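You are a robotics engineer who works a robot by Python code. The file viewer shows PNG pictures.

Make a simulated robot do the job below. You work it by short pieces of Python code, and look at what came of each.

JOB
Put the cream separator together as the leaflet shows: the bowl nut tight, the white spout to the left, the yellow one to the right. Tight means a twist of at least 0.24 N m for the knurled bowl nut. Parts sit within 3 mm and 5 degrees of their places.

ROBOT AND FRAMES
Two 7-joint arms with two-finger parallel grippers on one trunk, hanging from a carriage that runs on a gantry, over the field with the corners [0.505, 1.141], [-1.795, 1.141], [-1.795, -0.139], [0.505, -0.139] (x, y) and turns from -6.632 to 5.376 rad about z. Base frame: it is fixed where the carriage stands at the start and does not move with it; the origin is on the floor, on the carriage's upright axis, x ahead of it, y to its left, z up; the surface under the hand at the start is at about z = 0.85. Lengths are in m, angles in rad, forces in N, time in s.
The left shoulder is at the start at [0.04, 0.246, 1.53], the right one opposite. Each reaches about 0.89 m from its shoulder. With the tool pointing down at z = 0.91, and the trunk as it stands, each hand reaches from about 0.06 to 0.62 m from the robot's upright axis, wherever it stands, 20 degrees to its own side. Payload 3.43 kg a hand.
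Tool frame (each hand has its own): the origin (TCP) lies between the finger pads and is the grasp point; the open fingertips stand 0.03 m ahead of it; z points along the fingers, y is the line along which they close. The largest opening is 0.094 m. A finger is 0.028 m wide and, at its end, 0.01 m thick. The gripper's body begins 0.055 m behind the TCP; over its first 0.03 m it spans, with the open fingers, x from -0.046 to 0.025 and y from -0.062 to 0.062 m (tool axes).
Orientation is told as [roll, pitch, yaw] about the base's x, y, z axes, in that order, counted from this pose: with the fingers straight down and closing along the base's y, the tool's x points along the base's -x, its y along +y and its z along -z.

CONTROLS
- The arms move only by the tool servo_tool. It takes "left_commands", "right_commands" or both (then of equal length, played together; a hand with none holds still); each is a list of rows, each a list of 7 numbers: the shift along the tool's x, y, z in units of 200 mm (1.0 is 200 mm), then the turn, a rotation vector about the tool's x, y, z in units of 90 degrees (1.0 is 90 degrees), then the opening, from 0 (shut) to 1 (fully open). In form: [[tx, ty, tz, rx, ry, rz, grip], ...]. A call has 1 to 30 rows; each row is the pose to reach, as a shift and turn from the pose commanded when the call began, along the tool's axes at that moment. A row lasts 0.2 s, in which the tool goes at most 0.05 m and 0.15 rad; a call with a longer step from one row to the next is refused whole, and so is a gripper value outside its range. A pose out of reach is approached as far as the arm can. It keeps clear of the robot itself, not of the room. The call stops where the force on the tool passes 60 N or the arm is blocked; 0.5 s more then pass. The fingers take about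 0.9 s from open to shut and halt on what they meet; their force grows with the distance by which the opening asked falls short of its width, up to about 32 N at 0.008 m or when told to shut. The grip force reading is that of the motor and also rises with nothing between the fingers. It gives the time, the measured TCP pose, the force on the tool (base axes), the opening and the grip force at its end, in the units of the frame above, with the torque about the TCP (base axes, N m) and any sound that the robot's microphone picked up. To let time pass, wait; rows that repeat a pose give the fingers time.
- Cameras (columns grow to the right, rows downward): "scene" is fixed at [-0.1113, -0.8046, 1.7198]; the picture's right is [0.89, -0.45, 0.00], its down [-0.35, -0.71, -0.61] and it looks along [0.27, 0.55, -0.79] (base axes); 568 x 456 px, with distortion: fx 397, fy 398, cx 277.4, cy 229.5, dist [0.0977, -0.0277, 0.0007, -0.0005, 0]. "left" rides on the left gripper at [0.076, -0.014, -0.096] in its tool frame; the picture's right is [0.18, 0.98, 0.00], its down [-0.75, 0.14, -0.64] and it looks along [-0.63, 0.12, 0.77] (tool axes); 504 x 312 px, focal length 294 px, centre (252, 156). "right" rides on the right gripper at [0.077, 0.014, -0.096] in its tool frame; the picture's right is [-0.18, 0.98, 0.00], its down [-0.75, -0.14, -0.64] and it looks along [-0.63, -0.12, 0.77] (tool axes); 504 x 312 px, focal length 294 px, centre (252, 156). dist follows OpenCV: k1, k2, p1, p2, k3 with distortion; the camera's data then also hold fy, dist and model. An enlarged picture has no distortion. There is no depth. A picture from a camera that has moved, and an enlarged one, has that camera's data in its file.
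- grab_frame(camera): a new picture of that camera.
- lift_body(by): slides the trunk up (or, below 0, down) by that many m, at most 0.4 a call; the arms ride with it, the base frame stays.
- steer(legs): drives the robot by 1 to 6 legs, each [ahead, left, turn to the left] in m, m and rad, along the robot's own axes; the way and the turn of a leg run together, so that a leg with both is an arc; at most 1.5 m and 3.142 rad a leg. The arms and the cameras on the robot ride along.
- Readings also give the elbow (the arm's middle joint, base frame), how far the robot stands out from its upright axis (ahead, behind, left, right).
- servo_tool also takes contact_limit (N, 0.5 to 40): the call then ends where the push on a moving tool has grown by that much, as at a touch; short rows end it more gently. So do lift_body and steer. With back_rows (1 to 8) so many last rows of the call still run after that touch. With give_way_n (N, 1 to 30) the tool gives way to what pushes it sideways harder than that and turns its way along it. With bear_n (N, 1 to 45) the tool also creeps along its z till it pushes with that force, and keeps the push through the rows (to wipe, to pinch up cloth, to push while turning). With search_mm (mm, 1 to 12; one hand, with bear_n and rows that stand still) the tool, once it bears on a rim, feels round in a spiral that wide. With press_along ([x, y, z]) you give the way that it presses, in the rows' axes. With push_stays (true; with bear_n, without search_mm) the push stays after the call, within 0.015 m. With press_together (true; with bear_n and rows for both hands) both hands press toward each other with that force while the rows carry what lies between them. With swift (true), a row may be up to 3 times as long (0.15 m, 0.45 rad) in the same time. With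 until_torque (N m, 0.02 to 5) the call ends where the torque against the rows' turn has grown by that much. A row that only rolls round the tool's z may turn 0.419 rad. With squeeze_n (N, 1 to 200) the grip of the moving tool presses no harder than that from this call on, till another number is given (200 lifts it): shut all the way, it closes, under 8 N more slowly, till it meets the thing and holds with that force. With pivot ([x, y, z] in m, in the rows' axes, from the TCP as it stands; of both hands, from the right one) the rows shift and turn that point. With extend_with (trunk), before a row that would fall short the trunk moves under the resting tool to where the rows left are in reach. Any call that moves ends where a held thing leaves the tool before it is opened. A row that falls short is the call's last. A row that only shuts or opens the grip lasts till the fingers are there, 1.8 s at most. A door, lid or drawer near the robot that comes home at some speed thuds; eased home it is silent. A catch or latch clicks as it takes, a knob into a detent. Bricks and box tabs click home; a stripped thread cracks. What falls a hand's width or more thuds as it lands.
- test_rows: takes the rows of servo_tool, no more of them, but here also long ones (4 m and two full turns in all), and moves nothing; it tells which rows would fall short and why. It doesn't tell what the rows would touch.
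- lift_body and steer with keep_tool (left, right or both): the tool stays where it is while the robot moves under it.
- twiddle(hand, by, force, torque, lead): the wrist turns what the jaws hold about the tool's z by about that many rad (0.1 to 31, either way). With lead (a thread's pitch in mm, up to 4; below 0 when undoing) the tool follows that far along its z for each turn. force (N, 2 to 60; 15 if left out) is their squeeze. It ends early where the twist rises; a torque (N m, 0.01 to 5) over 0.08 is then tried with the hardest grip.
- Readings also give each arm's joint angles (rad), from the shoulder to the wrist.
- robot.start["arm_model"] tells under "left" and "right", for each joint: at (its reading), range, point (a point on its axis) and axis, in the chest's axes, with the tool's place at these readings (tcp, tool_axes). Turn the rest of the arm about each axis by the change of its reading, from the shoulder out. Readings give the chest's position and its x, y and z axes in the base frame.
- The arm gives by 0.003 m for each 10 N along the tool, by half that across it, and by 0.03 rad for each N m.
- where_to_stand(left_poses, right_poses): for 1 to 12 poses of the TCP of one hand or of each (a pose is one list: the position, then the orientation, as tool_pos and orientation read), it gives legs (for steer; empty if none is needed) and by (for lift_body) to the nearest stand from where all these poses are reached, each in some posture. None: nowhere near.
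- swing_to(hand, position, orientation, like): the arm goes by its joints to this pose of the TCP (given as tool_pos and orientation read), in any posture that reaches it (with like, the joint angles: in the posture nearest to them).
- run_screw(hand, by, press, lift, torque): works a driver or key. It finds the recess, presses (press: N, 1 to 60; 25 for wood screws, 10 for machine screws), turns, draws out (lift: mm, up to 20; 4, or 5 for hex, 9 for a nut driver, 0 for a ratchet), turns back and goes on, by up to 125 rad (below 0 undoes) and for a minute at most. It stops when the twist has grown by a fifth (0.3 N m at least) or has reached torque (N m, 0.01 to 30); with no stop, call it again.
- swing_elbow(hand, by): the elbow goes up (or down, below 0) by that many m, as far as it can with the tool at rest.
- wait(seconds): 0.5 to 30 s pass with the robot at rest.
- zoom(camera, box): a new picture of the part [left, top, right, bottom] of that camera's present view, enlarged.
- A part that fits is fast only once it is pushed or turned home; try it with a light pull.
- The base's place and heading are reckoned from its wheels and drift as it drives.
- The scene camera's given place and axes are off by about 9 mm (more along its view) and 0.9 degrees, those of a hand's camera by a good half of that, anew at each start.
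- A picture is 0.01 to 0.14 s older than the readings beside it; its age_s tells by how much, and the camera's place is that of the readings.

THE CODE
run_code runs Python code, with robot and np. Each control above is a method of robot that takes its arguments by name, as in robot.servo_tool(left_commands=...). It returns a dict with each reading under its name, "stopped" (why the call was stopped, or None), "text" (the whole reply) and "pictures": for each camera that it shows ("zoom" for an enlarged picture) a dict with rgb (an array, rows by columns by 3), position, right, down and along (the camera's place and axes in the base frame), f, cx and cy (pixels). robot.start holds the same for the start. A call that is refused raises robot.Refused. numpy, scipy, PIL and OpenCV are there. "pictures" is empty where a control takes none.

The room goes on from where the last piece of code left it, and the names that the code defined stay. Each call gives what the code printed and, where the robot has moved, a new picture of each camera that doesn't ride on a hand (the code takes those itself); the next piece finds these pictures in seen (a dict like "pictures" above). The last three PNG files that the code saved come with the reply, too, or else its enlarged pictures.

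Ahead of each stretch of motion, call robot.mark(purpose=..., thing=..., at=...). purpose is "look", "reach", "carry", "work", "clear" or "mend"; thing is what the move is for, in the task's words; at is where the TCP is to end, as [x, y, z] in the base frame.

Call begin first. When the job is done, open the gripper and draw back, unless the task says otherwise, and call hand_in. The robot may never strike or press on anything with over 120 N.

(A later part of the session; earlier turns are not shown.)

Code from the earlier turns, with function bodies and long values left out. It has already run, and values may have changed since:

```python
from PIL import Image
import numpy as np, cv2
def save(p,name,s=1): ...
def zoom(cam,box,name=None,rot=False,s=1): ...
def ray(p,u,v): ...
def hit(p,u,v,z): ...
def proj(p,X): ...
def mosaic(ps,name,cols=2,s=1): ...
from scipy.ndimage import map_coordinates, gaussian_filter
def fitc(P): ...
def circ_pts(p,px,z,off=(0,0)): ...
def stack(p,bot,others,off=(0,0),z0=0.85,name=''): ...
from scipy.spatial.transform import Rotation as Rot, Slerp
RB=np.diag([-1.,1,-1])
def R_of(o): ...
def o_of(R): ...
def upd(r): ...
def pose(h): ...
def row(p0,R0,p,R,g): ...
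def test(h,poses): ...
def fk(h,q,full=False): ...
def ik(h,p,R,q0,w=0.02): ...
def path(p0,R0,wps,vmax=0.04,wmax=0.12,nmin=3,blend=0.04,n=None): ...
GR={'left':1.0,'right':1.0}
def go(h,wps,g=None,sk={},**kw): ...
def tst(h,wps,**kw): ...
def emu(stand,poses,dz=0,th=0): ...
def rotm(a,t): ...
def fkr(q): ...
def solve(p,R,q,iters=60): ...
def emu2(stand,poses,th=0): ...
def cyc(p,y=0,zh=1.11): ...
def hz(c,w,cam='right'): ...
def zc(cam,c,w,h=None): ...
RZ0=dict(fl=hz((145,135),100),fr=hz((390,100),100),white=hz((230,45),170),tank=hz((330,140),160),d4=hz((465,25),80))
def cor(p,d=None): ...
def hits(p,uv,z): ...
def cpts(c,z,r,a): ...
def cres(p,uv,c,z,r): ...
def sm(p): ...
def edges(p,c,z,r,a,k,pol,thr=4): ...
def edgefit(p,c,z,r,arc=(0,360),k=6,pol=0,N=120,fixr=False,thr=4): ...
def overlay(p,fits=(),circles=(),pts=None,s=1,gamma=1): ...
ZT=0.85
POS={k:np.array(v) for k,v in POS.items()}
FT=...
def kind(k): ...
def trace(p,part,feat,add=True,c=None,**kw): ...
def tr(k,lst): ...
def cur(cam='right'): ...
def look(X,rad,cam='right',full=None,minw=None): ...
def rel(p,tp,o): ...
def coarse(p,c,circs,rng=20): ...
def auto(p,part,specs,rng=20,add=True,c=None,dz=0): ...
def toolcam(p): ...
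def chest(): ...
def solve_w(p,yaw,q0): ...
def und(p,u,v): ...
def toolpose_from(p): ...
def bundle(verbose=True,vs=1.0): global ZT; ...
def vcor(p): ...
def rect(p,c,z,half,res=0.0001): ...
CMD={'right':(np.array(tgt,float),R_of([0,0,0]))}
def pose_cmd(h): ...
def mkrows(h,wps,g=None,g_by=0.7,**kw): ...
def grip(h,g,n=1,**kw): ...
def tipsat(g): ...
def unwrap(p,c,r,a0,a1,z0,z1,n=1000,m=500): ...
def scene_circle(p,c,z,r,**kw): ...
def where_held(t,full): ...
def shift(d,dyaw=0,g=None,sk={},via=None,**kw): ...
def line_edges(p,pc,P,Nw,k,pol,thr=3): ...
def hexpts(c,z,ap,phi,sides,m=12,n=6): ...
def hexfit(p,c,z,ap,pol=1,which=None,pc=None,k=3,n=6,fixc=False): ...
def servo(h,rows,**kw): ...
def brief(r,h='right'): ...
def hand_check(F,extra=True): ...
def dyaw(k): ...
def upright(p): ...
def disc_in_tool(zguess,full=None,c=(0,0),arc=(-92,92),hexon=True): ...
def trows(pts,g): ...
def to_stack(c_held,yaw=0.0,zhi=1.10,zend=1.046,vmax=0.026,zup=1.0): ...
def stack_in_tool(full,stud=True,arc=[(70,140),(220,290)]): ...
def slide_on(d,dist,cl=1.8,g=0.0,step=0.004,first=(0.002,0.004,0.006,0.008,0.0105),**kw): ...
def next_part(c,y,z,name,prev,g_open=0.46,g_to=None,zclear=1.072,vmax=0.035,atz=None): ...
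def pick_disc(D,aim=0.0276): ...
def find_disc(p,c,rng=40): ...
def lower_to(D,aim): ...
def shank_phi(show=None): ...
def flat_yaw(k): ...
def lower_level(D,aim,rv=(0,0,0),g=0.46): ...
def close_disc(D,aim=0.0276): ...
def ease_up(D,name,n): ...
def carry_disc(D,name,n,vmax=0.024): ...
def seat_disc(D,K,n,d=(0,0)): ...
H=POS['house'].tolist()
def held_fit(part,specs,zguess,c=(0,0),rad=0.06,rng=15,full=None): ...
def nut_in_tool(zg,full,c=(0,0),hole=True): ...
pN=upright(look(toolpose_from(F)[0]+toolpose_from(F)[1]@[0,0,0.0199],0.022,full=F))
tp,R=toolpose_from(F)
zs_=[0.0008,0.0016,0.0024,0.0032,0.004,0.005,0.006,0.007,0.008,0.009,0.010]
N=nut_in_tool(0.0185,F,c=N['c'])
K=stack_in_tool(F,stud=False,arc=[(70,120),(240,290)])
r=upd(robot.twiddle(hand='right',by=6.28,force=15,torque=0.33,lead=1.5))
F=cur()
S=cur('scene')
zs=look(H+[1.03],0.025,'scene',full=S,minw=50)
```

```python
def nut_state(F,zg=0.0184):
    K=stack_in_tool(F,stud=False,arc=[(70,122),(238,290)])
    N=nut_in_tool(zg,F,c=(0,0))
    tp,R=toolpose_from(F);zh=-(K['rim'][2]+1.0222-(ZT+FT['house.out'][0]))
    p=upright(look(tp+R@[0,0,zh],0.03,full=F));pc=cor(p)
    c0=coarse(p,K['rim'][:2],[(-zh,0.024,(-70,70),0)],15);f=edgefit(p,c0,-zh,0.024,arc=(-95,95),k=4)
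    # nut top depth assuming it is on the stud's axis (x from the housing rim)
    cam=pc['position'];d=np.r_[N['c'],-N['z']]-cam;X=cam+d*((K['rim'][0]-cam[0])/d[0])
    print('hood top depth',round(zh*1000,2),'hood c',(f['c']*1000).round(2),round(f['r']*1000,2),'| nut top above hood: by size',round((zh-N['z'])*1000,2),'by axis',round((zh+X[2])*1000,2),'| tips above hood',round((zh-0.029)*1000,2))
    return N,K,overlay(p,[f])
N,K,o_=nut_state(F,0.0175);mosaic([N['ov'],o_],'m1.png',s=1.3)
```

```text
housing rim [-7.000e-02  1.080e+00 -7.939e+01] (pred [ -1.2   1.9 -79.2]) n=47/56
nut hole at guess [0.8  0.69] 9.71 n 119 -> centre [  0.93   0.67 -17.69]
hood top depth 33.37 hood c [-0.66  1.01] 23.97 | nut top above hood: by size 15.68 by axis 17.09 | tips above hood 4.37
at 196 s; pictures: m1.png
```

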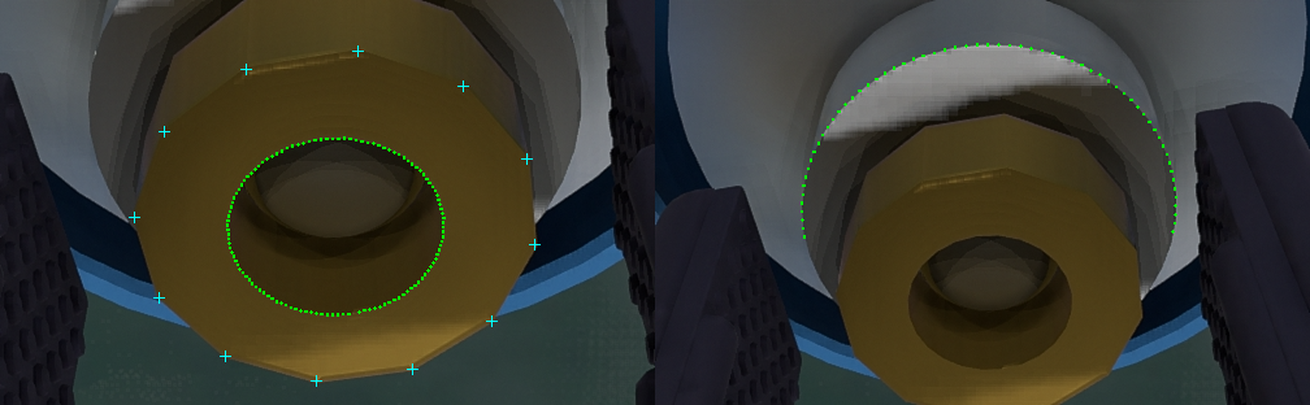

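```python
def nut_scene(zs,F,N,K,show='z1.png'):
    tp,R=toolpose_from(F);U=R@RB
    off=np.r_[POS['house'],ZT+FT['house.out'][0]]-(tp+U@K['rim'])
    cam=tp+off+U@cor(upright(F))['position'];X=tp+off+U@np.r_[N['c'],-N['z']]
    pts=[]
    ims=[]
    for dz in(-0.001,0,0.001):
        z=X[2]+dz;Y=cam+(X-cam)*(z-cam[2])/(X[2]-cam[2])
        a=np.radians(np.arange(15,375,30))+o_of(R)[2]
        V_=np.c_[Y[0]+0.018*np.cos(a),Y[1]+0.018*np.sin(a),np.full(12,z)]
        ims.append(overlay(zs,pts=proj(cor(zs),V_),circles=[(Y[:2],z,0.0097)],s=1.6,gamma=0.6)[100:560,250:650]);print(Y.round(4))
    mosaic(ims,show,cols=3,s=1.2)
nut_scene(zs,F,N,K)
```

```text
[ 0.2538 -0.2443  1.0369]
[ 0.2531 -0.2442  1.0379]
[ 0.2524 -0.2441  1.0389]
at 196 s; pictures: z1.png
```

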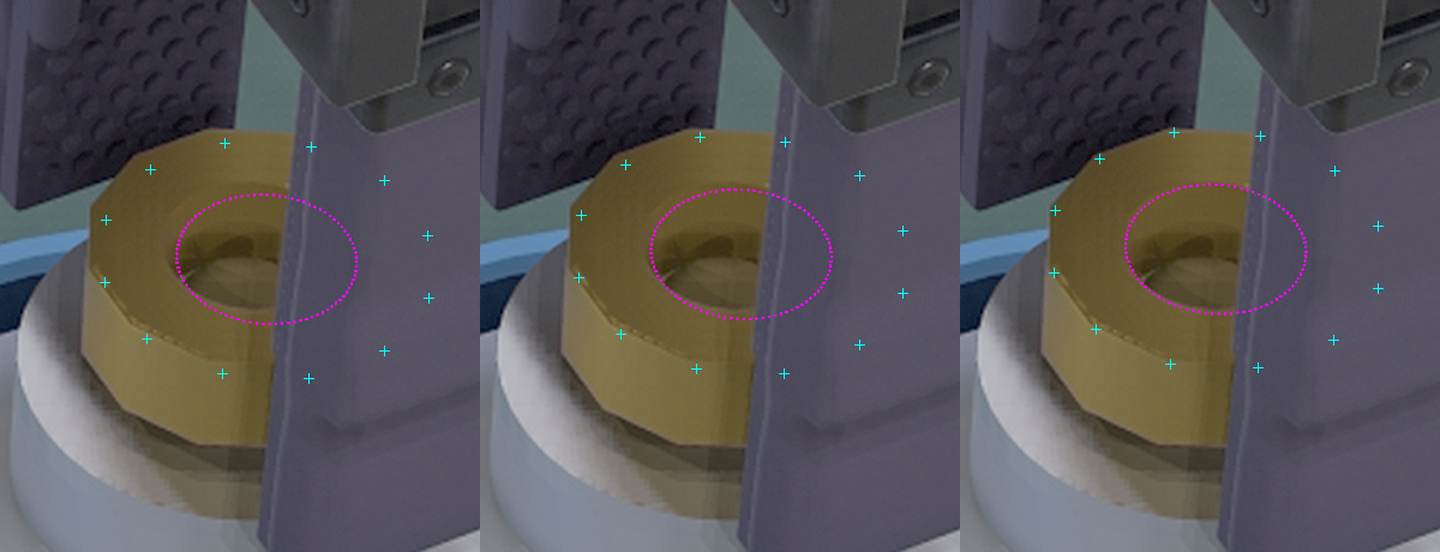

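```python
CMD['right'][0][2]-=0.0015
servo('right',trows([(0,0,0.0015),(0,0,0.0026)],[0.52,0.47]))
r=upd(robot.twiddle(hand='right',by=28,force=15,torque=0.33,lead=1.5));brief(r);GR['right']=r['right_finger_gap']/0.094
F=cur();save(F,'R1.png',2)
S=cur('scene');zs=look(H+[1.03],0.025,'scene',full=S,minw=50);save(zs,'z1.png',1.5)
```

```text
t 196.6 | [0.2513, -0.2447, 1.0582] [-0.003, 0.005, 0.005] F [-0.7, 0.1, 0.7] M [-0.04, -0.01, -0.01] gap 0.0466 gf 0.0 q [0.01, 1.29, -0.67, 1.57, -0.92, -0.28, 1.57]
t 258.7 | [0.2529, -0.2445, 1.0532] [-0.008, 0.008, -1.583] F [-0.7, -0.1, 0.5] M [-0.02, 0.0, 0.01] gap 0.0535 gf 0.0 q [-0.25, 1.03, -0.09, 1.49, -1.17, -0.49, 2.93]
    ['fingers rolled: 17.279', 'strokes: 7']
at 259 s; pictures: scene, R1.png, z1.png
```

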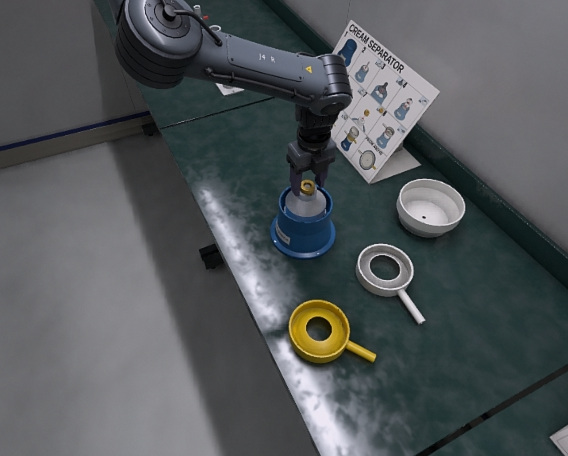

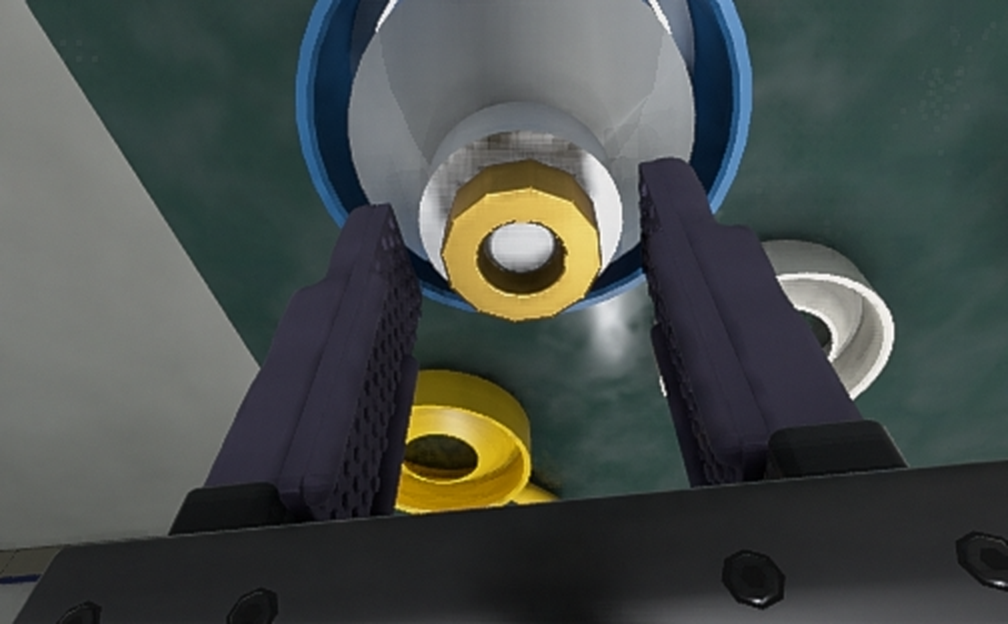

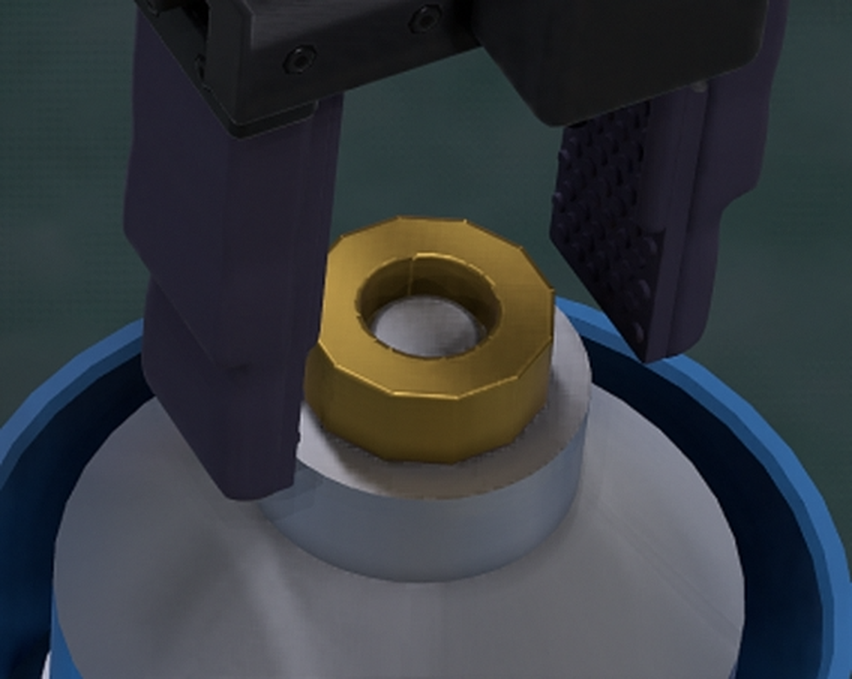

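```python
print(r['text'],r['stopped'],[k for k in r.keys()])
def nut_height(zs):
    out=[]
    f=edgefit(zs,coarse(zs,POS['house'],[(1.035,0.0097,(0,360),1)],15),1.035,0.0097,pol=1,k=4)
    pc=cor(zs);cam=pc['position'];X=np.r_[f['c'],1.035];d=X-cam
    t=((POS['house']-cam[:2])@d[:2])/(d[:2]@d[:2]);Y=cam+t*d
    g=edgefit(zs,coarse(zs,POS['house'],[(1.0222,0.024,(-90,90),0)],8),1.0222,0.024,arc=(-40,100),k=4,fixr=True)
    print('nut top on axis',Y.round(4),'hood centre',g['c'].round(4));return overlay(zs,[f,g],s=1.5)
Image.fromarray(nut_height(zs)).save('z1.png')
```

```text
clock: 258.7
left_tool_pos: [0.5196, 0.6177, 1.3644]
left_orientation: [-0.024, -0.719, 0.429]
left_force: [0.4, -0.4, 0.4]
left_mean force: [0.04, 0.09, -0.03]
left_moment: [-0.02, 0.0, 0.0]
left_finger_gap: 0.0938
left_grasp_force: 0.0
left_joint angles: [0.29, 0.391, -0.218, 2.028, 0.422, -1.641, 0.253]
left_elbow: [0.1133, 0.6581, 1.3142]
right_tool_pos: [0.2529, -0.2445, 1.0532]
right_orientation: [-0.008, 0.008, -1.583]
right_force: [-0.7, -0.1, 0.5]
right_mean force: [-0.11, -0.28, -0.09]
right_moment: [-0.02, 0.0, 0.01]
right_finger_gap: 0.0535
right_grasp_force: 0.0
right_joint angles: [-0.246, 1.028, -0.089, 1.489, -1.166, -0.487, 2.932]
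right_elbow: [-0.0126, -0.2495, 1.4291]
trunk travel left (down, up): [-0.761, 0.02]
robot x, y, heading: [-0.0403, 0.2813, 0.005]
stands out: [0.613, 0.094, 0.442, 0.63]
chest position: [-0.0414, 0.2841, 1.6075]
chest axes: [[1.0, 0.0063, 0.0], [-0.0063, 1.0, 0.0], [0.0, 0.0, 1.0]]
fingers rolled: 17.279
strokes: 7 None ['stopped', 'text', 'clock', 'left_tool_pos', 'left_orientation', 'left_force', 'left_mean force', 'left_moment', 'left_finger_gap', 'left_grasp_force', 'left_joint angles', 'left_elbow', 'right_tool_pos', 'right_orientation', 'right_force', 'right_mean force', 'right_moment', 'right_finger_gap', 'right_grasp_force', 'right_joint angles', 'right_elbow', 'trunk travel left (down, up)', 'robot x, y, heading', 'stands out', 'chest position', 'chest axes', 'fingers rolled', 'strokes', 'pictures']
nut top on axis [ 0.2517 -0.244   1.0351] hood centre [ 0.2514 -0.244 ]
at 259 s; pictures: z1.png
```

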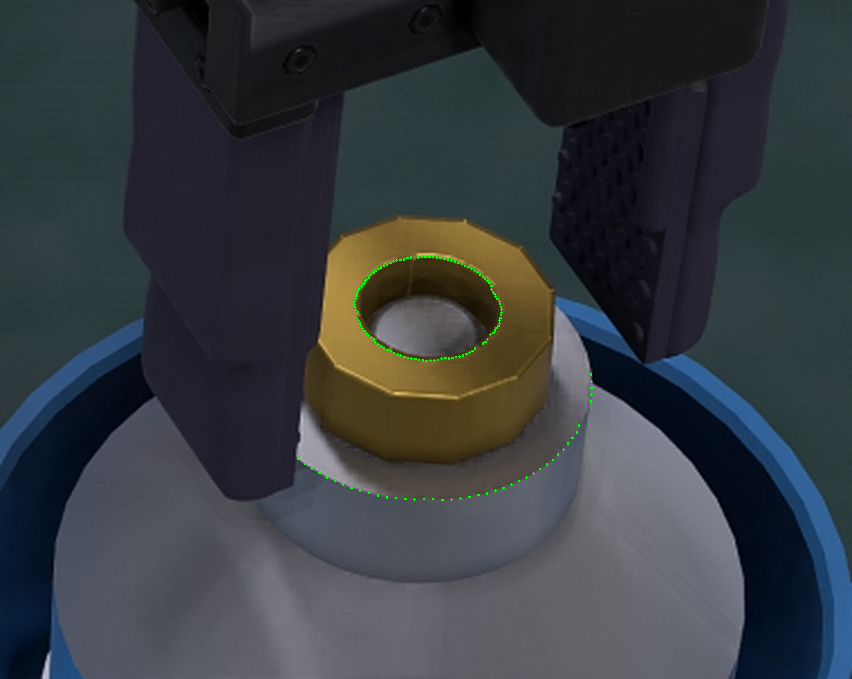

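```python
r=upd(robot.twiddle(hand='right',by=9,force=15,torque=0.33,lead=1.5));brief(r);GR['right']=r['right_finger_gap']/0.094;print(r['stopped'])
F=cur();save(F,'R1.png',2)
S=cur('scene');zs=look(H+[1.03],0.025,'scene',full=S,minw=50);save(zs,'z1.png',1.5)
```

```text
t 283.4 | [0.2517, -0.2441, 1.0541] [0.009, 0.014, -0.284] F [0.8, 0.6, 0.2] M [0.0, -0.04, -0.03] gap 0.053 gf 0.0 q [-0.16, 1.17, -0.34, 1.52, -1.04, -0.36, 1.74]
    ['fingers rolled: 1.902', 'strokes: 3', 'stopped: the twist at the wrist rose to the torque asked for']
the twist at the wrist rose to the torque asked for
at 283 s; pictures: scene, R1.png, z1.png
```

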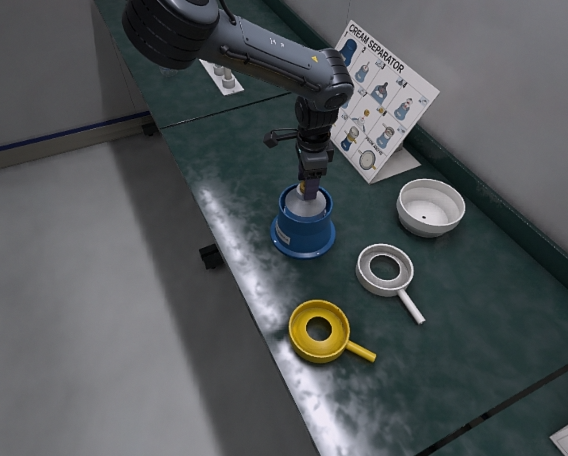

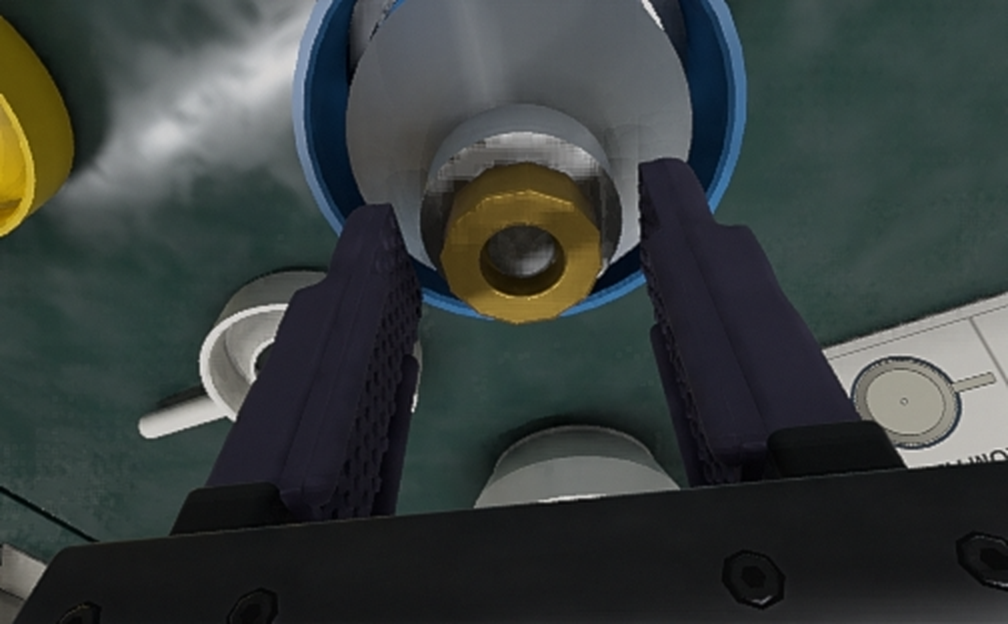

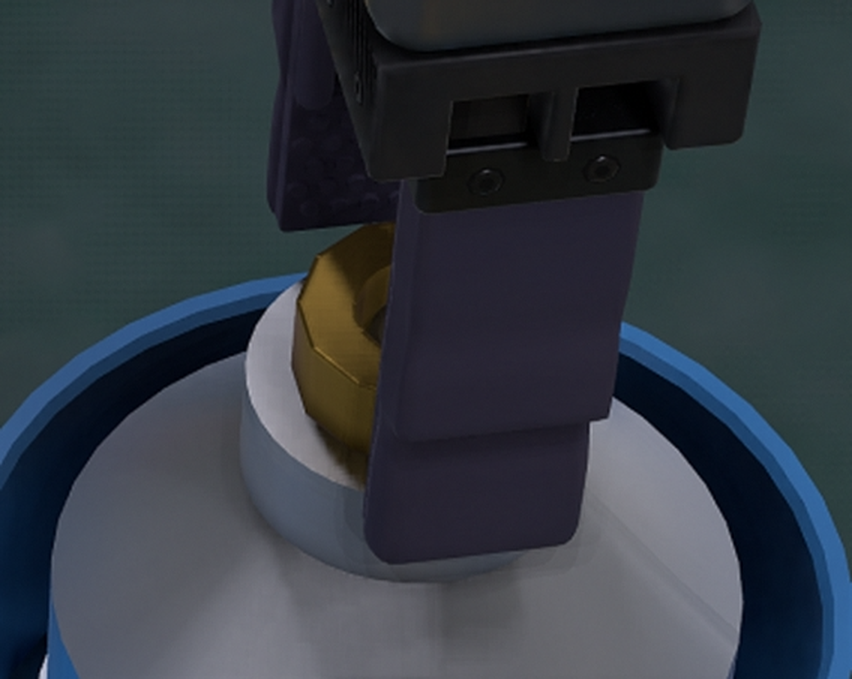

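```python
K=stack_in_tool(F,stud=False,arc=[(70,122),(238,290)])
N=nut_in_tool(0.0188,F)
def nut_angle(F,N):
    tp,R=toolpose_from(F);p=upright(look(tp+R@[-N['c'][0],N['c'][1],N['z']],0.021,full=F));pc=cor(p)
    a=np.radians(np.r_[np.arange(-75,75,1.0),np.arange(135,225,1.0)])
    uv=edges(p,N['c'],-N['z'],0.0177,a,9,0,thr=3);P=hits(pc,uv,-N['z'])[:,:2]-N['c'];aa=np.arctan2(P[:,1],P[:,0]);rr=np.linalg.norm(P,axis=1)
    best=[]
    for ph in np.arange(0,30,0.1):
        m=1/np.cos(np.radians((np.degrees(aa)-ph+15)%30-15));A=np.c_[m,np.cos(aa),np.sin(aa)]
        s=np.linalg.lstsq(A,rr,rcond=None)[0];best.append((np.minimum(np.abs(rr-A@s),0.0003).mean(),ph,s[0]))
    e,ph,ap=min(best);print('nut flat normal in tool',round((ph+15)%30-15,1),'AF',round(ap*2000,2),'err',round(e*1000,3))
    return (ph+15)%30-15,overlay(p,[dict(uv=uv)],s=1.3)
ph,o_=nut_angle(F,N);mosaic([o_,N['ov']],'m1.png')
tp,R=toolpose_from(F);print(tp.round(4),o_of(R).round(4))
```

```text
housing rim [  1.15  -0.76 -77.06] (pred [  0.5  -0.3 -77.4]) n=44/56
nut hole at guess [0.47 0.1 ] 9.77 n 95 -> centre [  0.13   0.15 -18.32]
nut flat normal in tool 2.0 AF 34.56 err 0.177
[ 0.252  -0.2447  1.0536] [ 0.0102  0.0118 -0.2838]
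at 283 s; pictures: m1.png
```

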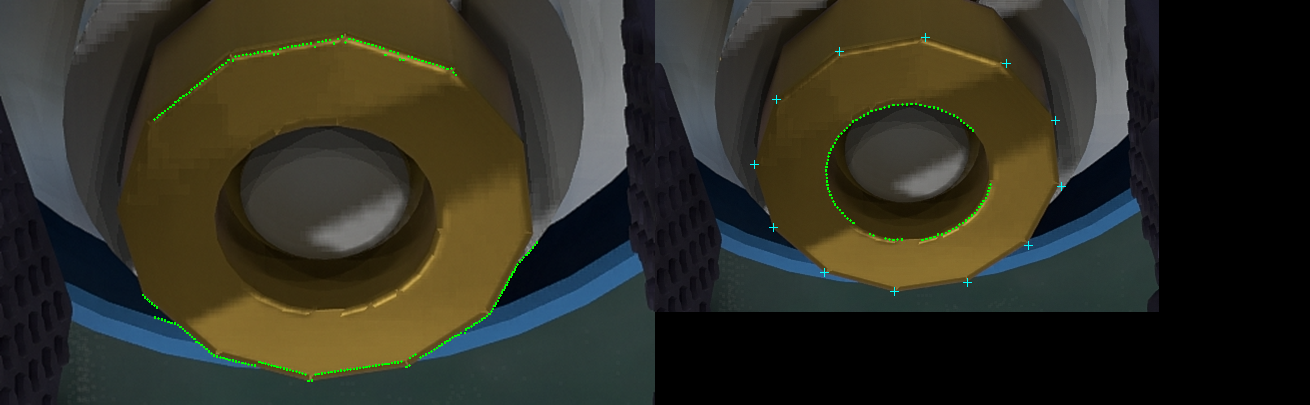

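```python
pm,Rm=pose('right');CMD['right']=((tp+pm)/2,Rot.from_matrix([R,Rm]).mean().as_matrix())
r=grip('right',0.0,squeeze_n=200)
m0=r['right_moment'][2];y0=r['right_orientation'][2]
rows=[[0,0,0,0,0,a/(np.pi/2),0] for a in np.arange(1,25)*0.003]
r=servo('right',rows,until_torque=float(np.clip(0.27-m0,0.05,0.35)))
print('turned',round(y0-r['right_orientation'][2],4))
```

```text
t 284.6 | [0.2516, -0.2441, 1.0541] [0.009, 0.014, -0.284] F [-0.6, 0.2, -0.3] M [-0.03, 0.02, 0.0] gap 0.0342 gf 32.3 q [-0.16, 1.17, -0.34, 1.52, -1.04, -0.36, 1.74]
t 289.5 | [0.2519, -0.2443, 1.0541] [0.008, 0.013, -0.349] F [0.3, 0.4, -0.6] M [-0.02, -0.01, 0.07] gap 0.0342 gf 32.2 q [-0.17, 1.16, -0.33, 1.51, -1.05, -0.36, 1.8]
turned 0.065
at 290 s; pictures: scene
```

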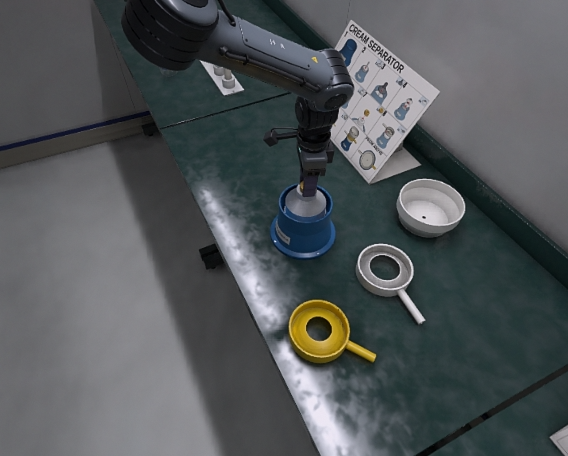

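```python
S=cur('scene');zsA=look(H+[1.0],0.06,'scene',full=S)
m0=r['right_moment'][2];y0=r['right_orientation'][2]
rows=[[0,0,0,0,0,a/(np.pi/2),0] for a in np.arange(1,31)*0.006]
r=servo('right',rows,until_torque=0.23)
print('turned',round(y0-r['right_orientation'][2],4))
```

```text
t 290.7 | [0.2519, -0.2442, 1.0541] [0.007, 0.014, -0.355] F [0.0, -0.3, 0.1] M [-0.01, -0.02, 0.12] gap 0.0342 gf 31.9 q [-0.17, 1.16, -0.33, 1.51, -1.05, -0.36, 1.81]
    ['stopped in row 4 (right hand): the torque grew by the amount asked; the commanded pose is now the measured one']
turned 0.006
at 291 s; pictures: scene, 583_zoom.png
```

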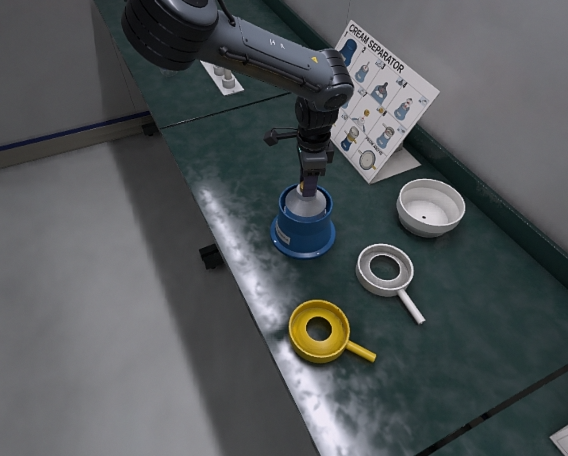

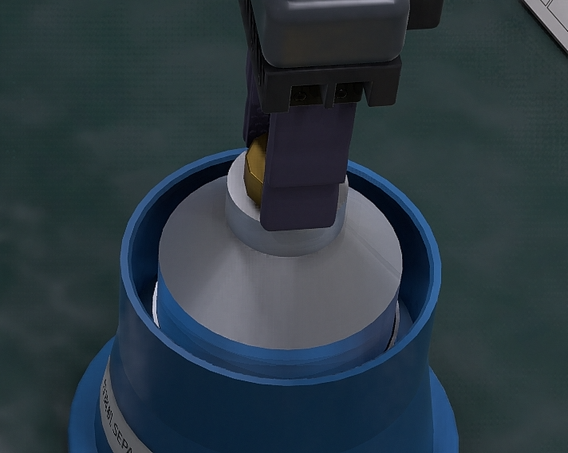

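```python
y0=r['right_orientation'][2]
rows=[[0,0,0,0,0,a/(np.pi/2),0] for a in (0.003,0.006,0.008,0.009,0.009,0.009)]
r=servo('right',rows,until_torque=0.36)
print('turned',round(y0-r['right_orientation'][2],4))
r=upd(robot.wait(seconds=0.5));brief(r)
```

```text
t 291.9 | [0.2517, -0.2441, 1.0541] [0.008, 0.011, -0.357] F [1.5, -1.3, 0.4] M [-0.05, -0.01, 0.22] gap 0.0342 gf 31.9 q [-0.18, 1.16, -0.33, 1.52, -1.04, -0.36, 1.81]
turned 0.002
t 292.4 | [0.2517, -0.2441, 1.0541] [0.008, 0.011, -0.357] F [2.3, -1.3, 0.5] M [-0.03, -0.03, 0.23] gap 0.0342 gf 31.9 q [-0.18, 1.16, -0.33, 1.52, -1.04, -0.36, 1.81]
at 292 s; pictures: scene
```

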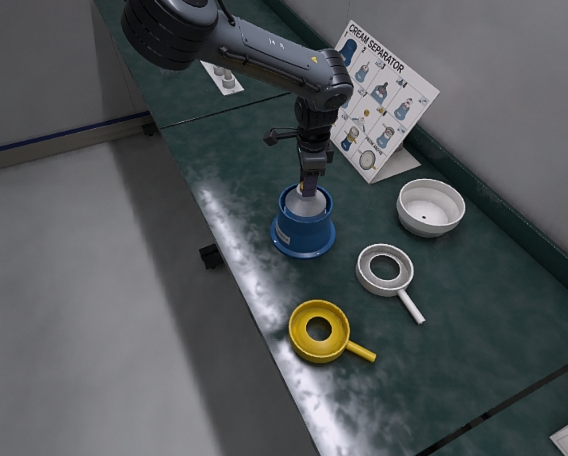

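```python
y0=r['right_orientation'][2]
rows=[[0,0,0,0,0,a/(np.pi/2),0] for a in (0.003,0.005,0.007,0.007,0.007,0.007)]
r=servo('right',rows,until_torque=0.25)
print('turned',round(y0-r['right_orientation'][2],4))
```

```text
t 294.5 | [0.2518, -0.2442, 1.0541] [0.004, 0.011, -0.364] F [0.8, 0.0, -0.1] M [-0.05, 0.06, 0.36] gap 0.0342 gf 32.2 q [-0.17, 1.16, -0.33, 1.52, -1.04, -0.37, 1.82]
turned 0.007
at 295 s; pictures: scene
```

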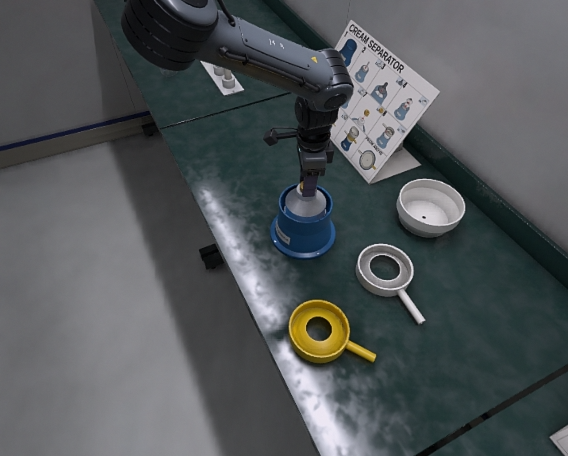

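```python
F=cur();S=cur('scene')
SW=look(list(POS['white']+[0,-0.04])+[ZT+0.02],0.125,'scene',full=S);SY=look(list(POS['yellow']+[0.025,-0.03])+[ZT+0.02],0.11,'scene',full=S)
pw=look([0.345,-0.56,ZT+0.015],0.06,full=F)
mosaic([overlay(SW,s=1.3),overlay(SY,s=1.3),overlay(pw,s=1.4),overlay(RZ0['white'],s=1.4)],'m1.png')
```

```text
at 295 s; pictures: m1.png
```

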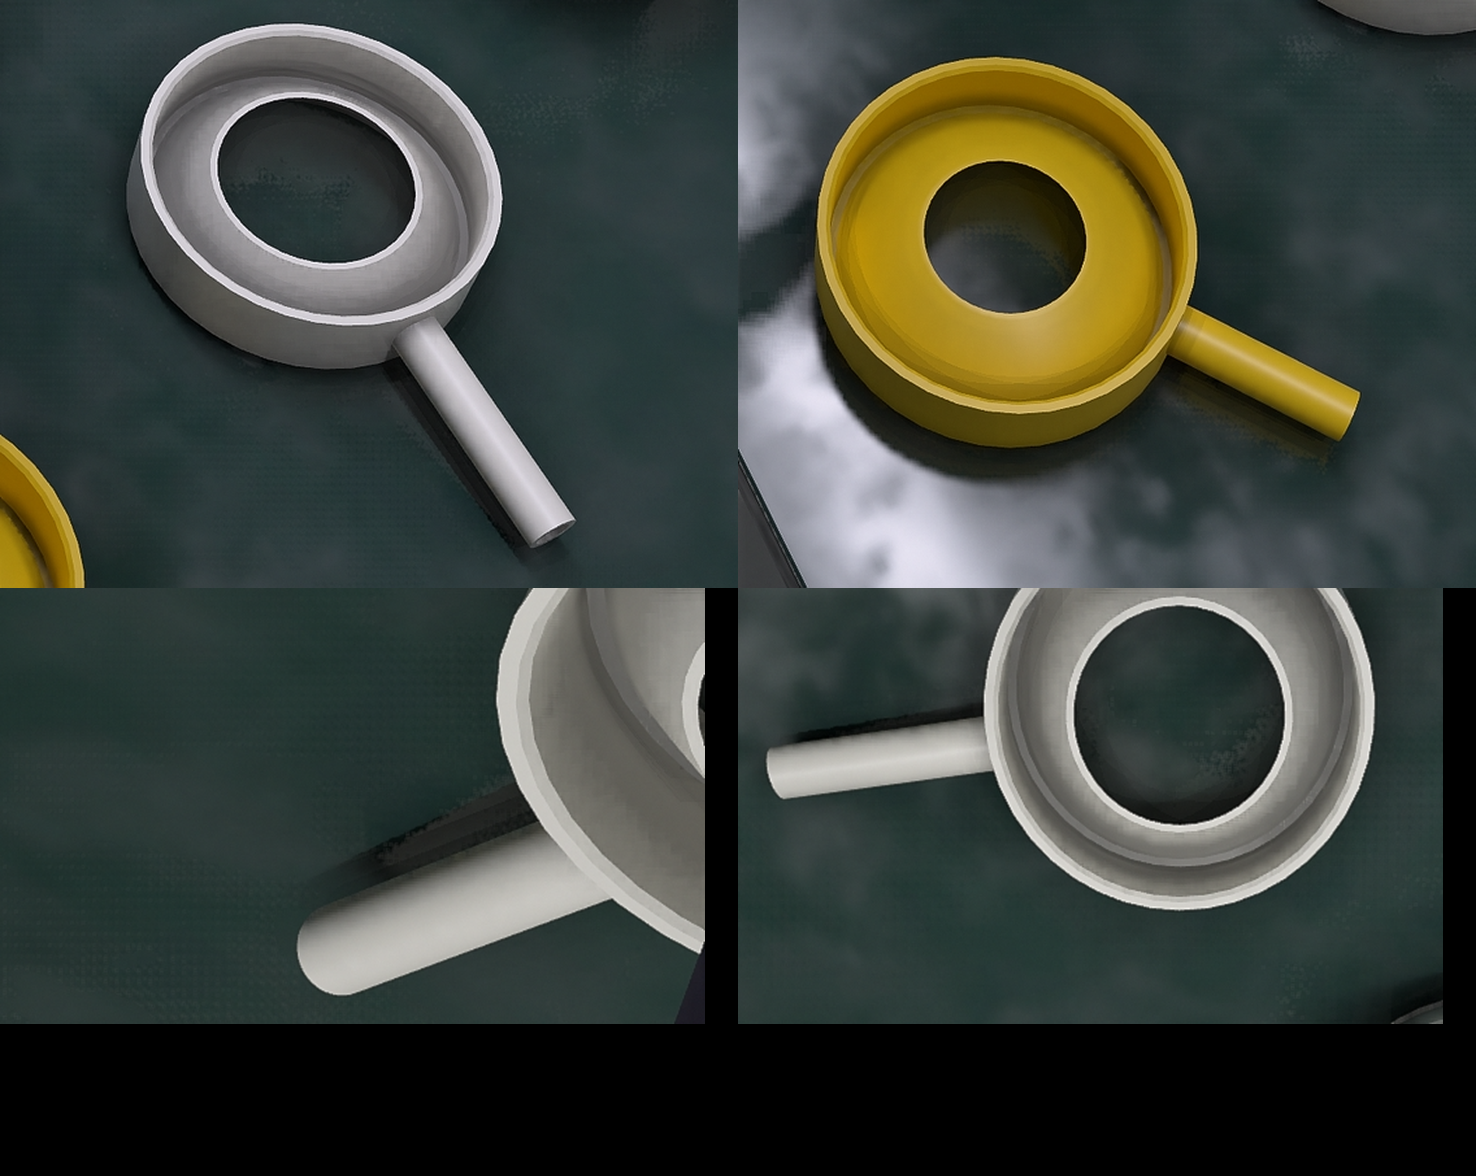

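```python
FT['yellow.top']=list(FT['white.top']);FT['yellow.hole'][0]=FT['white.hole'][0]
f=trace(SY,'yellow','top',add=False,c=coarse(SY,POS['yellow'],[(ZT+FT['yellow.top'][0],0.066,(0,360),-1)],20),pol=-1,k=3);CY=f['c']
for h in(0.010,0.015,0.020):
    a=hit(cor(SW),553/1.3,533/1.3,ZT+h)[:2]-POS['white'];a0=hit(cor(SW),418/1.3,342/1.3,ZT+h)[:2]-POS['white']
    b=hit(cor(SY),(1350-738)/1.3,417/1.3,ZT+h)[:2]-CY;b0=hit(cor(SY),(1180-738)/1.3,331/1.3,ZT+h)[:2]-CY
    q=dict(RZ0['white']);cw=edgefit(q,coarse(q,POS['white'],[(ZT+0.030,0.0363,(0,360),1)],20),ZT+0.030,0.0363,pol=1)['c']
    c=hit(cor(q),(772-738)/1.4,(773-588)/1.4,ZT+h)[:2]-cw;c0=hit(cor(q),(985-738)/1.4,(744-588)/1.4,ZT+h)[:2]-cw
    ang=lambda v:round(float(np.degrees(np.arctan2(v[1],v[0]))),1)
    print(h,'white',ang(a),ang(a0),ang(a-a0),round(np.linalg.norm(a),3),'hand',ang(c),ang(c0),ang(c-c0),round(np.linalg.norm(c),3),'| yellow',ang(b),ang(b0),ang(b-b0),round(np.linalg.norm(b),3))
print(CY,POS['tank'])
```

```text
yellow.top c=[ 0.1448 -0.5107] r=0.0660 rms=0.17 n=120/120
0.01 white -90.2 -87.2 -92.6 0.147 hand -91.0 -89.0 -92.7 0.154 | yellow -52.2 -49.5 -55.2 0.13
0.015 white -91.3 -89.7 -92.6 0.148 hand -91.5 -90.2 -92.7 0.152 | yellow -53.2 -51.4 -55.2 0.129
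0.02 white -92.4 -92.0 -92.6 0.15 hand -92.1 -91.3 -92.7 0.15 | yellow -54.2 -53.3 -55.2 0.129
[ 0.14475252 -0.51072028] [ 0.57435468 -0.34745358]
at 295 s; pictures: none, as the robot has not moved
```

```python
DIRW,DIRY=-92.6,-55.2
def onring(c,al,r,z): return [c[0]+r*np.cos(np.radians(al)),c[1]+r*np.sin(np.radians(al)),z]
rd=np.radians
CW=POS['white'].copy();CT=POS['tank'].copy()
def seqs(aw=-150,ay=30,at=165):
    yw=aw+90;yy=ay+90;yt=at-90
    W=[(H+[1.085],-0.36),(onring(CW,aw,0.064,1.03),rd(yw)),(onring(CW,aw,0.064,0.904),rd(yw)),(onring(CW,aw,0.064,1.0),rd(yw)),([0.33,-0.38,1.10],rd(yw+90)),(onring(H,aw+182.6,0.064,1.105),rd(yw+182.6)),(onring(H,aw+182.6,0.064,1.022),rd(yw+182.6)),(onring(H,aw+182.6,0.064,1.08),rd(yw+182.6))]
    Y=[(onring(CY,ay,0.064,1.05),rd(yy)),(onring(CY,ay,0.064,0.904),rd(yy)),(onring(CY,ay,0.064,1.05),rd(yy)),(onring(H,ay-34.8,0.064,1.11),rd(yy-34.8)),(onring(H,ay-34.8,0.064,1.052),rd(yy-34.8)),(onring(H,ay-34.8,0.064,1.09),rd(yy-34.8))]
    T_=[(onring(CT,at,0.08,1.04),rd(yt)),(onring(CT,at,0.08,0.937),rd(yt)),(onring(CT,at,0.08,1.08),rd(yt)),(onring(H,at,0.08,1.135),rd(yt)),(onring(H,at,0.08,1.115),rd(yt)),(onring(H,at,0.08,1.18),rd(yt))]
    return W,Y,T_
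def emu3(d,poses):
    p0,R0=pose('right');rows=[];prev=None
    for p,y in poses: rows.append(row(p0,R0,np.array(p)-np.array(d),R_of([0,0,y]),1))
    return robot.test_rows(right_commands=rows)['text']
W_,Y_,T_=seqs()
for d in[(0.05,-0.2,0),(0.1,-0.2,0),(0.05,-0.25,0),(0.1,-0.3,0),(0.05,-0.2,-0.04),(0.12,-0.15,0)]:
    print(d,emu3(d,W_[1:]+Y_+T_)[:170])
```

```text
(0.05, -0.2, 0) every row is in reach
(0.1, -0.2, 0) right hand would fall short: row 19 (row 19: joint 4 at its end (1 is at the shoulder); short by 0.018 m and 0.0 rad; no clear posture reaches the last pose from here; it
(0.05, -0.25, 0) every row is in reach
(0.1, -0.3, 0) right hand would fall short: row 19 (row 19: joint 4, 5 at its end (1 is at the shoulder); short by 0.018 m and 0.0 rad; the last pose is in reach with the trunk moved by
(0.05, -0.2, -0.04) right hand would fall short: row 19 (row 19: joint 4, 5 at its end (1 is at the shoulder); short by 0.032 m and 0.0 rad; the last pose is in reach with the trunk moved by
(0.12, -0.15, 0) every row is in reach
at 295 s; pictures: scene
```

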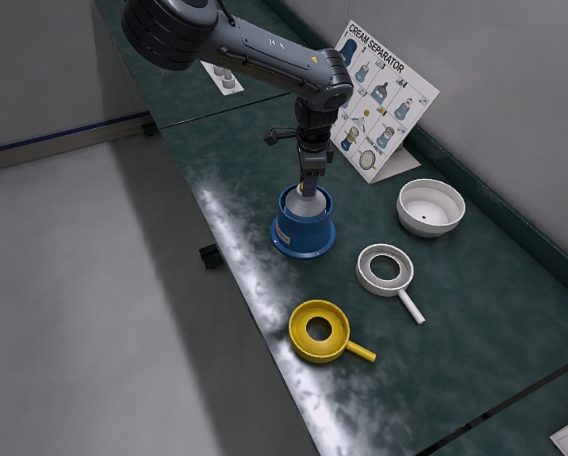

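```python
print(emu3((0.065,-0.25,0),W_[1:]+Y_+T_[:-1])[:200])
CMD['right']=(np.array([0.2519,-0.2442,1.0541]),R_of([0.007,0.0135,-0.371]))
robot.mark(purpose='clear',thing='bowl nut',at=[0.252,-0.244,1.09])
grip('right',0.55)
go('right',[([0.252,-0.244,1.09],-0.55)],vmax=0.02)
robot.mark(purpose='reach',thing='white spout',at=onring(CW,-150,0.064,0.904))
r=upd(robot.steer(legs=[[0.065,-0.25,0.0]]));brief(r);print(r['robot x, y, heading'],r['chest position'],r['chest axes'])
F=cur();save(F,'R1.png',2)
tp,R=toolpose_from(F);pm,Rm=pose('right');print(tp.round(4),o_of(R).round(4))
```

```text
every row is in reach
t 295.3 | [0.2518, -0.2442, 1.0541] [0.006, 0.01, -0.371] F [0.6, -0.4, -0.5] M [-0.01, 0.01, 0.01] gap 0.0523 gf 0.1 q [-0.17, 1.16, -0.33, 1.52, -1.05, -0.37, 1.83]
t 296.8 | [0.2522, -0.244, 1.0907] [0.004, 0.001, -0.554] F [-0.9, 0.0, -0.6] M [0.0, 0.0, 0.02] gap 0.0523 gf 0.1 q [-0.27, 1.24, -0.22, 1.64, -1.08, -0.34, 2.1]
t 298.8 | [0.3143, -0.4959, 1.0898] [0.003, -0.001, -0.559] F [0.3, -0.8, -0.5] M [0.0, 0.02, -0.01] gap 0.0523 gf 0.0 q [-0.27, 1.24, -0.22, 1.63, -1.08, -0.34, 2.1]
[0.0224, 0.04, -0.0] [0.0231, 0.0352, 1.6082] [[1.0, 0.0005, 0.0], [-0.0005, 1.0, -0.0002], [0.0, 0.0002, 1.0]]
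[ 0.3141 -0.4957  1.0896] [ 2.60e-03 -2.00e-04 -5.55e-01]
at 299 s; pictures: scene, R1.png
```

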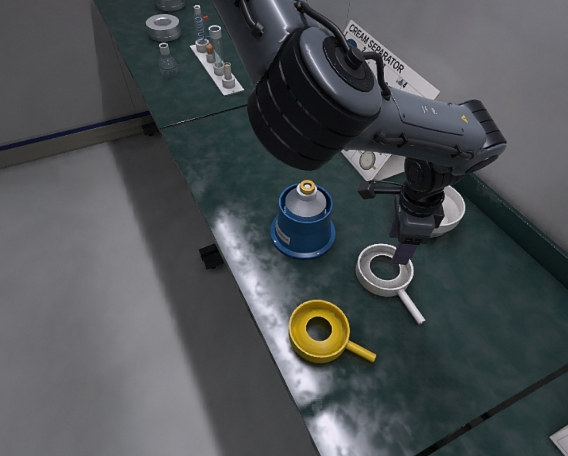

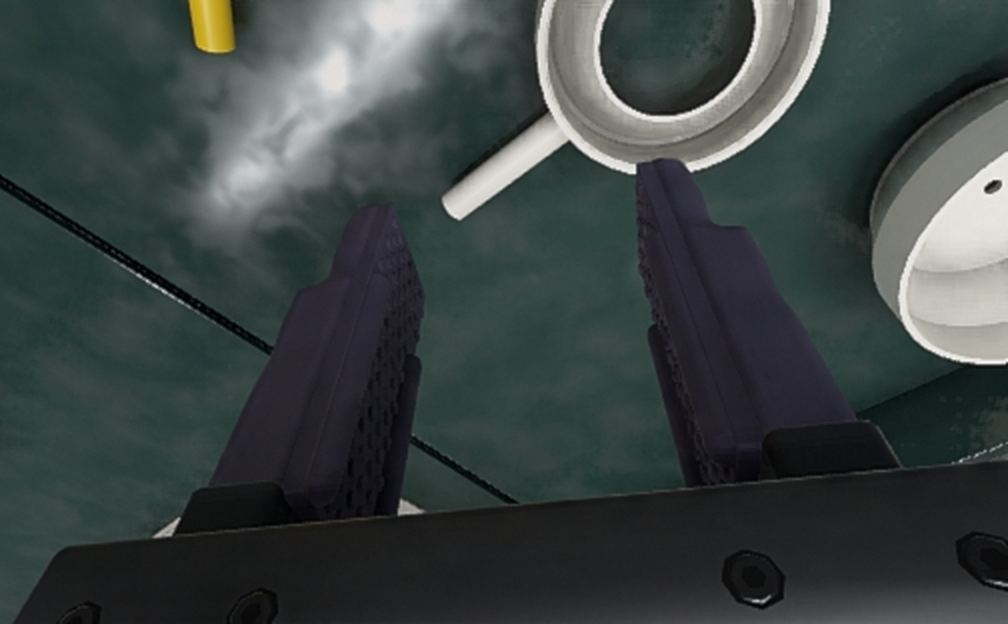

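```python
CMD['right']=((tp+pm)/2,R_of([0,0,-0.556]))
pw=look(list(CW)+[ZT+0.03],0.075,full=F);fw=auto(pw,'white',[('top',dict(pol=-1)),('hole',dict(pol=1))],rng=20,add=False)
pt=look(list(CT)+[ZT+0.07],0.095,full=F);ft=auto(pt,'tank',[('top',dict(pol=-1,fixr=True))],rng=25,add=False)
print('white drift',((fw[0]['c']-CW)*1000).round(1),'tank',((ft[0]['c']-CT)*1000).round(1))
a=hit(cor(F),452/2,208/2,ZT+0.021)[:2]-fw[0]['c'];print('spout dir',np.degrees(np.arctan2(a[1],a[0])))
b=hit(cor(F),215/2,47/2,ZT+0.021)[:2]-(CY+fw[0]['c']-CW);print('yellow dir',np.degrees(np.arctan2(b[1],b[0])),np.linalg.norm(b))
cw=fw[0]['c']
mosaic([overlay(pw,fw,circles=[(cw,ZT+0.037,0.062),(cw,ZT+0.010,0.062)],s=1.5),overlay(pt,ft,s=1.5)],'m1.png')
# inner rings in the scene view: find heights at which they are concentric
for nm,p_,c in(('white',SW,POS['white']),('yellow',SY,CY)):
    a0=np.arctan2(*(c-cor(p_)['position'][:2])[::-1])
    for r_ in (0.062,):
        hs=np.arange(0.004,0.040,0.0005)
        v=[map_coordinates(p_['rgb'].astype(float).mean(2),(proj(cor(p_),cpts(c,ZT+h,r_,a0+np.linspace(-.3,.3,15)))-0.5).T[::-1],order=1).mean() for h in hs]
        print(nm,[(round(h*1000,1),int(x)) for h,x in zip(hs.tolist(),v)][::2])
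```

```text
white.top c=[ 0.3694 -0.443 ] r=0.0660 rms=0.23 n=63/120
white.hole c=[ 0.3694 -0.443 ] r=0.0364 rms=0.13 n=79/120
tank.top c=[ 0.5744 -0.3467] r=0.0820 rms=0.12 n=45/120
white drift [0.2 0.8] tank [0.1 0.8]
spout dir -92.04533710867753
yellow dir -53.15358355509362 0.12870740976421544
white [(4.0, 102), (5.0, 102), (6.0, 106), (7.0, 92), (8.0, 70), (9.0, 74), (10.0, 70), (11.0, 70), (12.0, 79), (13.0, 82), (14.0, 81), (15.0, 79), (16.0, 78), (17.0, 81), (18.0, 90), (19.0, 95), (20.0, 97), (21.0, 97), (22.0, 98), (23.0, 100), (24.0, 101), (25.0, 103), (26.0, 105), (27.0, 107), (28.0, 109), (29.0, 112), (30.0, 115), (31.0, 116), (32.0, 117), (33.0, 117), (34.0, 118), (35.0, 179), (36.0, 184), (37.0, 182), (38.0, 195), (39.0, 208)]
yellow [(4.0, 66), (5.0, 65), (6.0, 65), (7.0, 54), (8.0, 47), (9.0, 49), (10.0, 52), (11.0, 54), (12.0, 55), (13.0, 57), (14.0, 59), (15.0, 62), (16.0, 65), (17.0, 68), (18.0, 71), (19.0, 73), (20.0, 74), (21.0, 75), (22.0, 75), (23.0, 76), (24.0, 76), (25.0, 76), (26.0, 76), (27.0, 76), (28.0, 76), (29.0, 76), (30.0, 76), (31.0, 76), (32.0, 76), (33.0, 75), (34.0, 83), (35.0, 104), (36.0, 104), (37.0, 102), (38.0, 104), (39.0, 123)]
at 299 s; pictures: m1.png
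```

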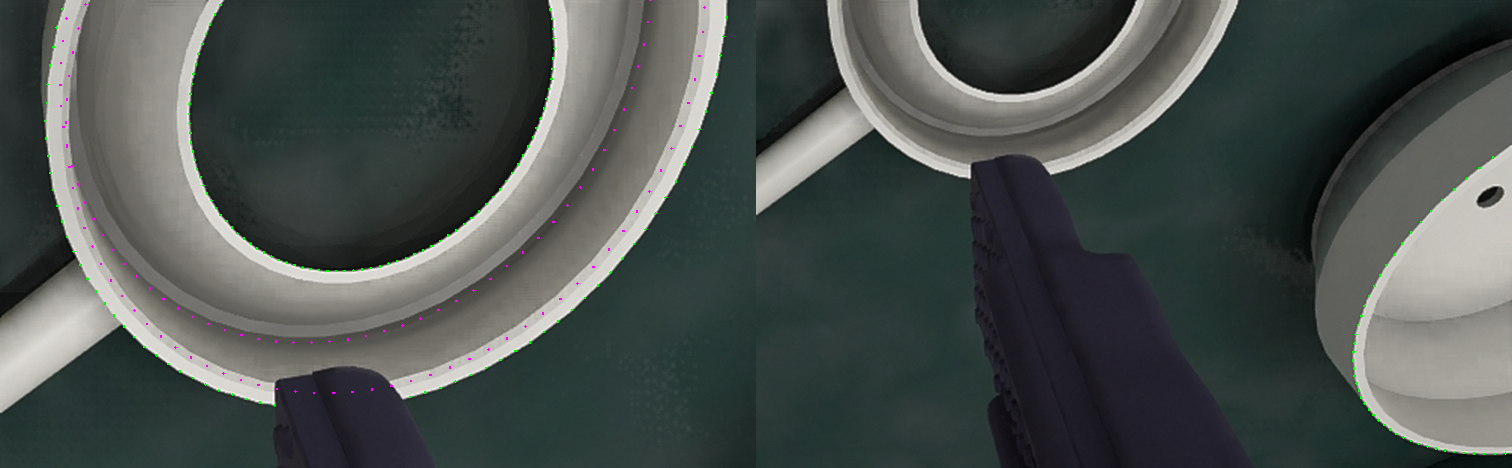

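```python
DR=np.array([0.0002,0.0007])   # drift of the believed frame after the drive
cw=CW+DR;aw=-150
gp=onring(cw,aw,0.0632,0.904)
wps=[(gp[:2]+[0.97],rd(aw+90)),(gp,rd(aw+90))]
n,t=tst('right',wps,vmax=0.022);print(n,t);assert t.startswith('every')
go('right',wps,g=0.16,g_by=0.5,vmax=0.022)
F=cur();save(F,'R1.png',2)
wspec=[('top',dict(pol=-1)),('hole',dict(pol=1))]
hw,ovl=held_fit('white',wspec,0.016,c=(0,0.0632),full=F,rad=0.072,rng=12);mosaic([ovl],'m1.png',cols=1,s=1.6)
```

```text
12 every row is in reach
t 301.7 | [0.3155, -0.4746, 0.9047] [0.001, 0.001, -1.05] F [-0.2, -0.5, 0.1] M [0.02, -0.03, 0.0] gap 0.0142 gf 0.1 q [0.01, 0.76, -0.41, 0.97, -0.79, -0.46, 2.01]
held white tool xyz [0.58, 63.27, 15.35] rms 0.24 [(45, 120), (109, 120)]
at 302 s; pictures: scene, R1.png, m1.png
```

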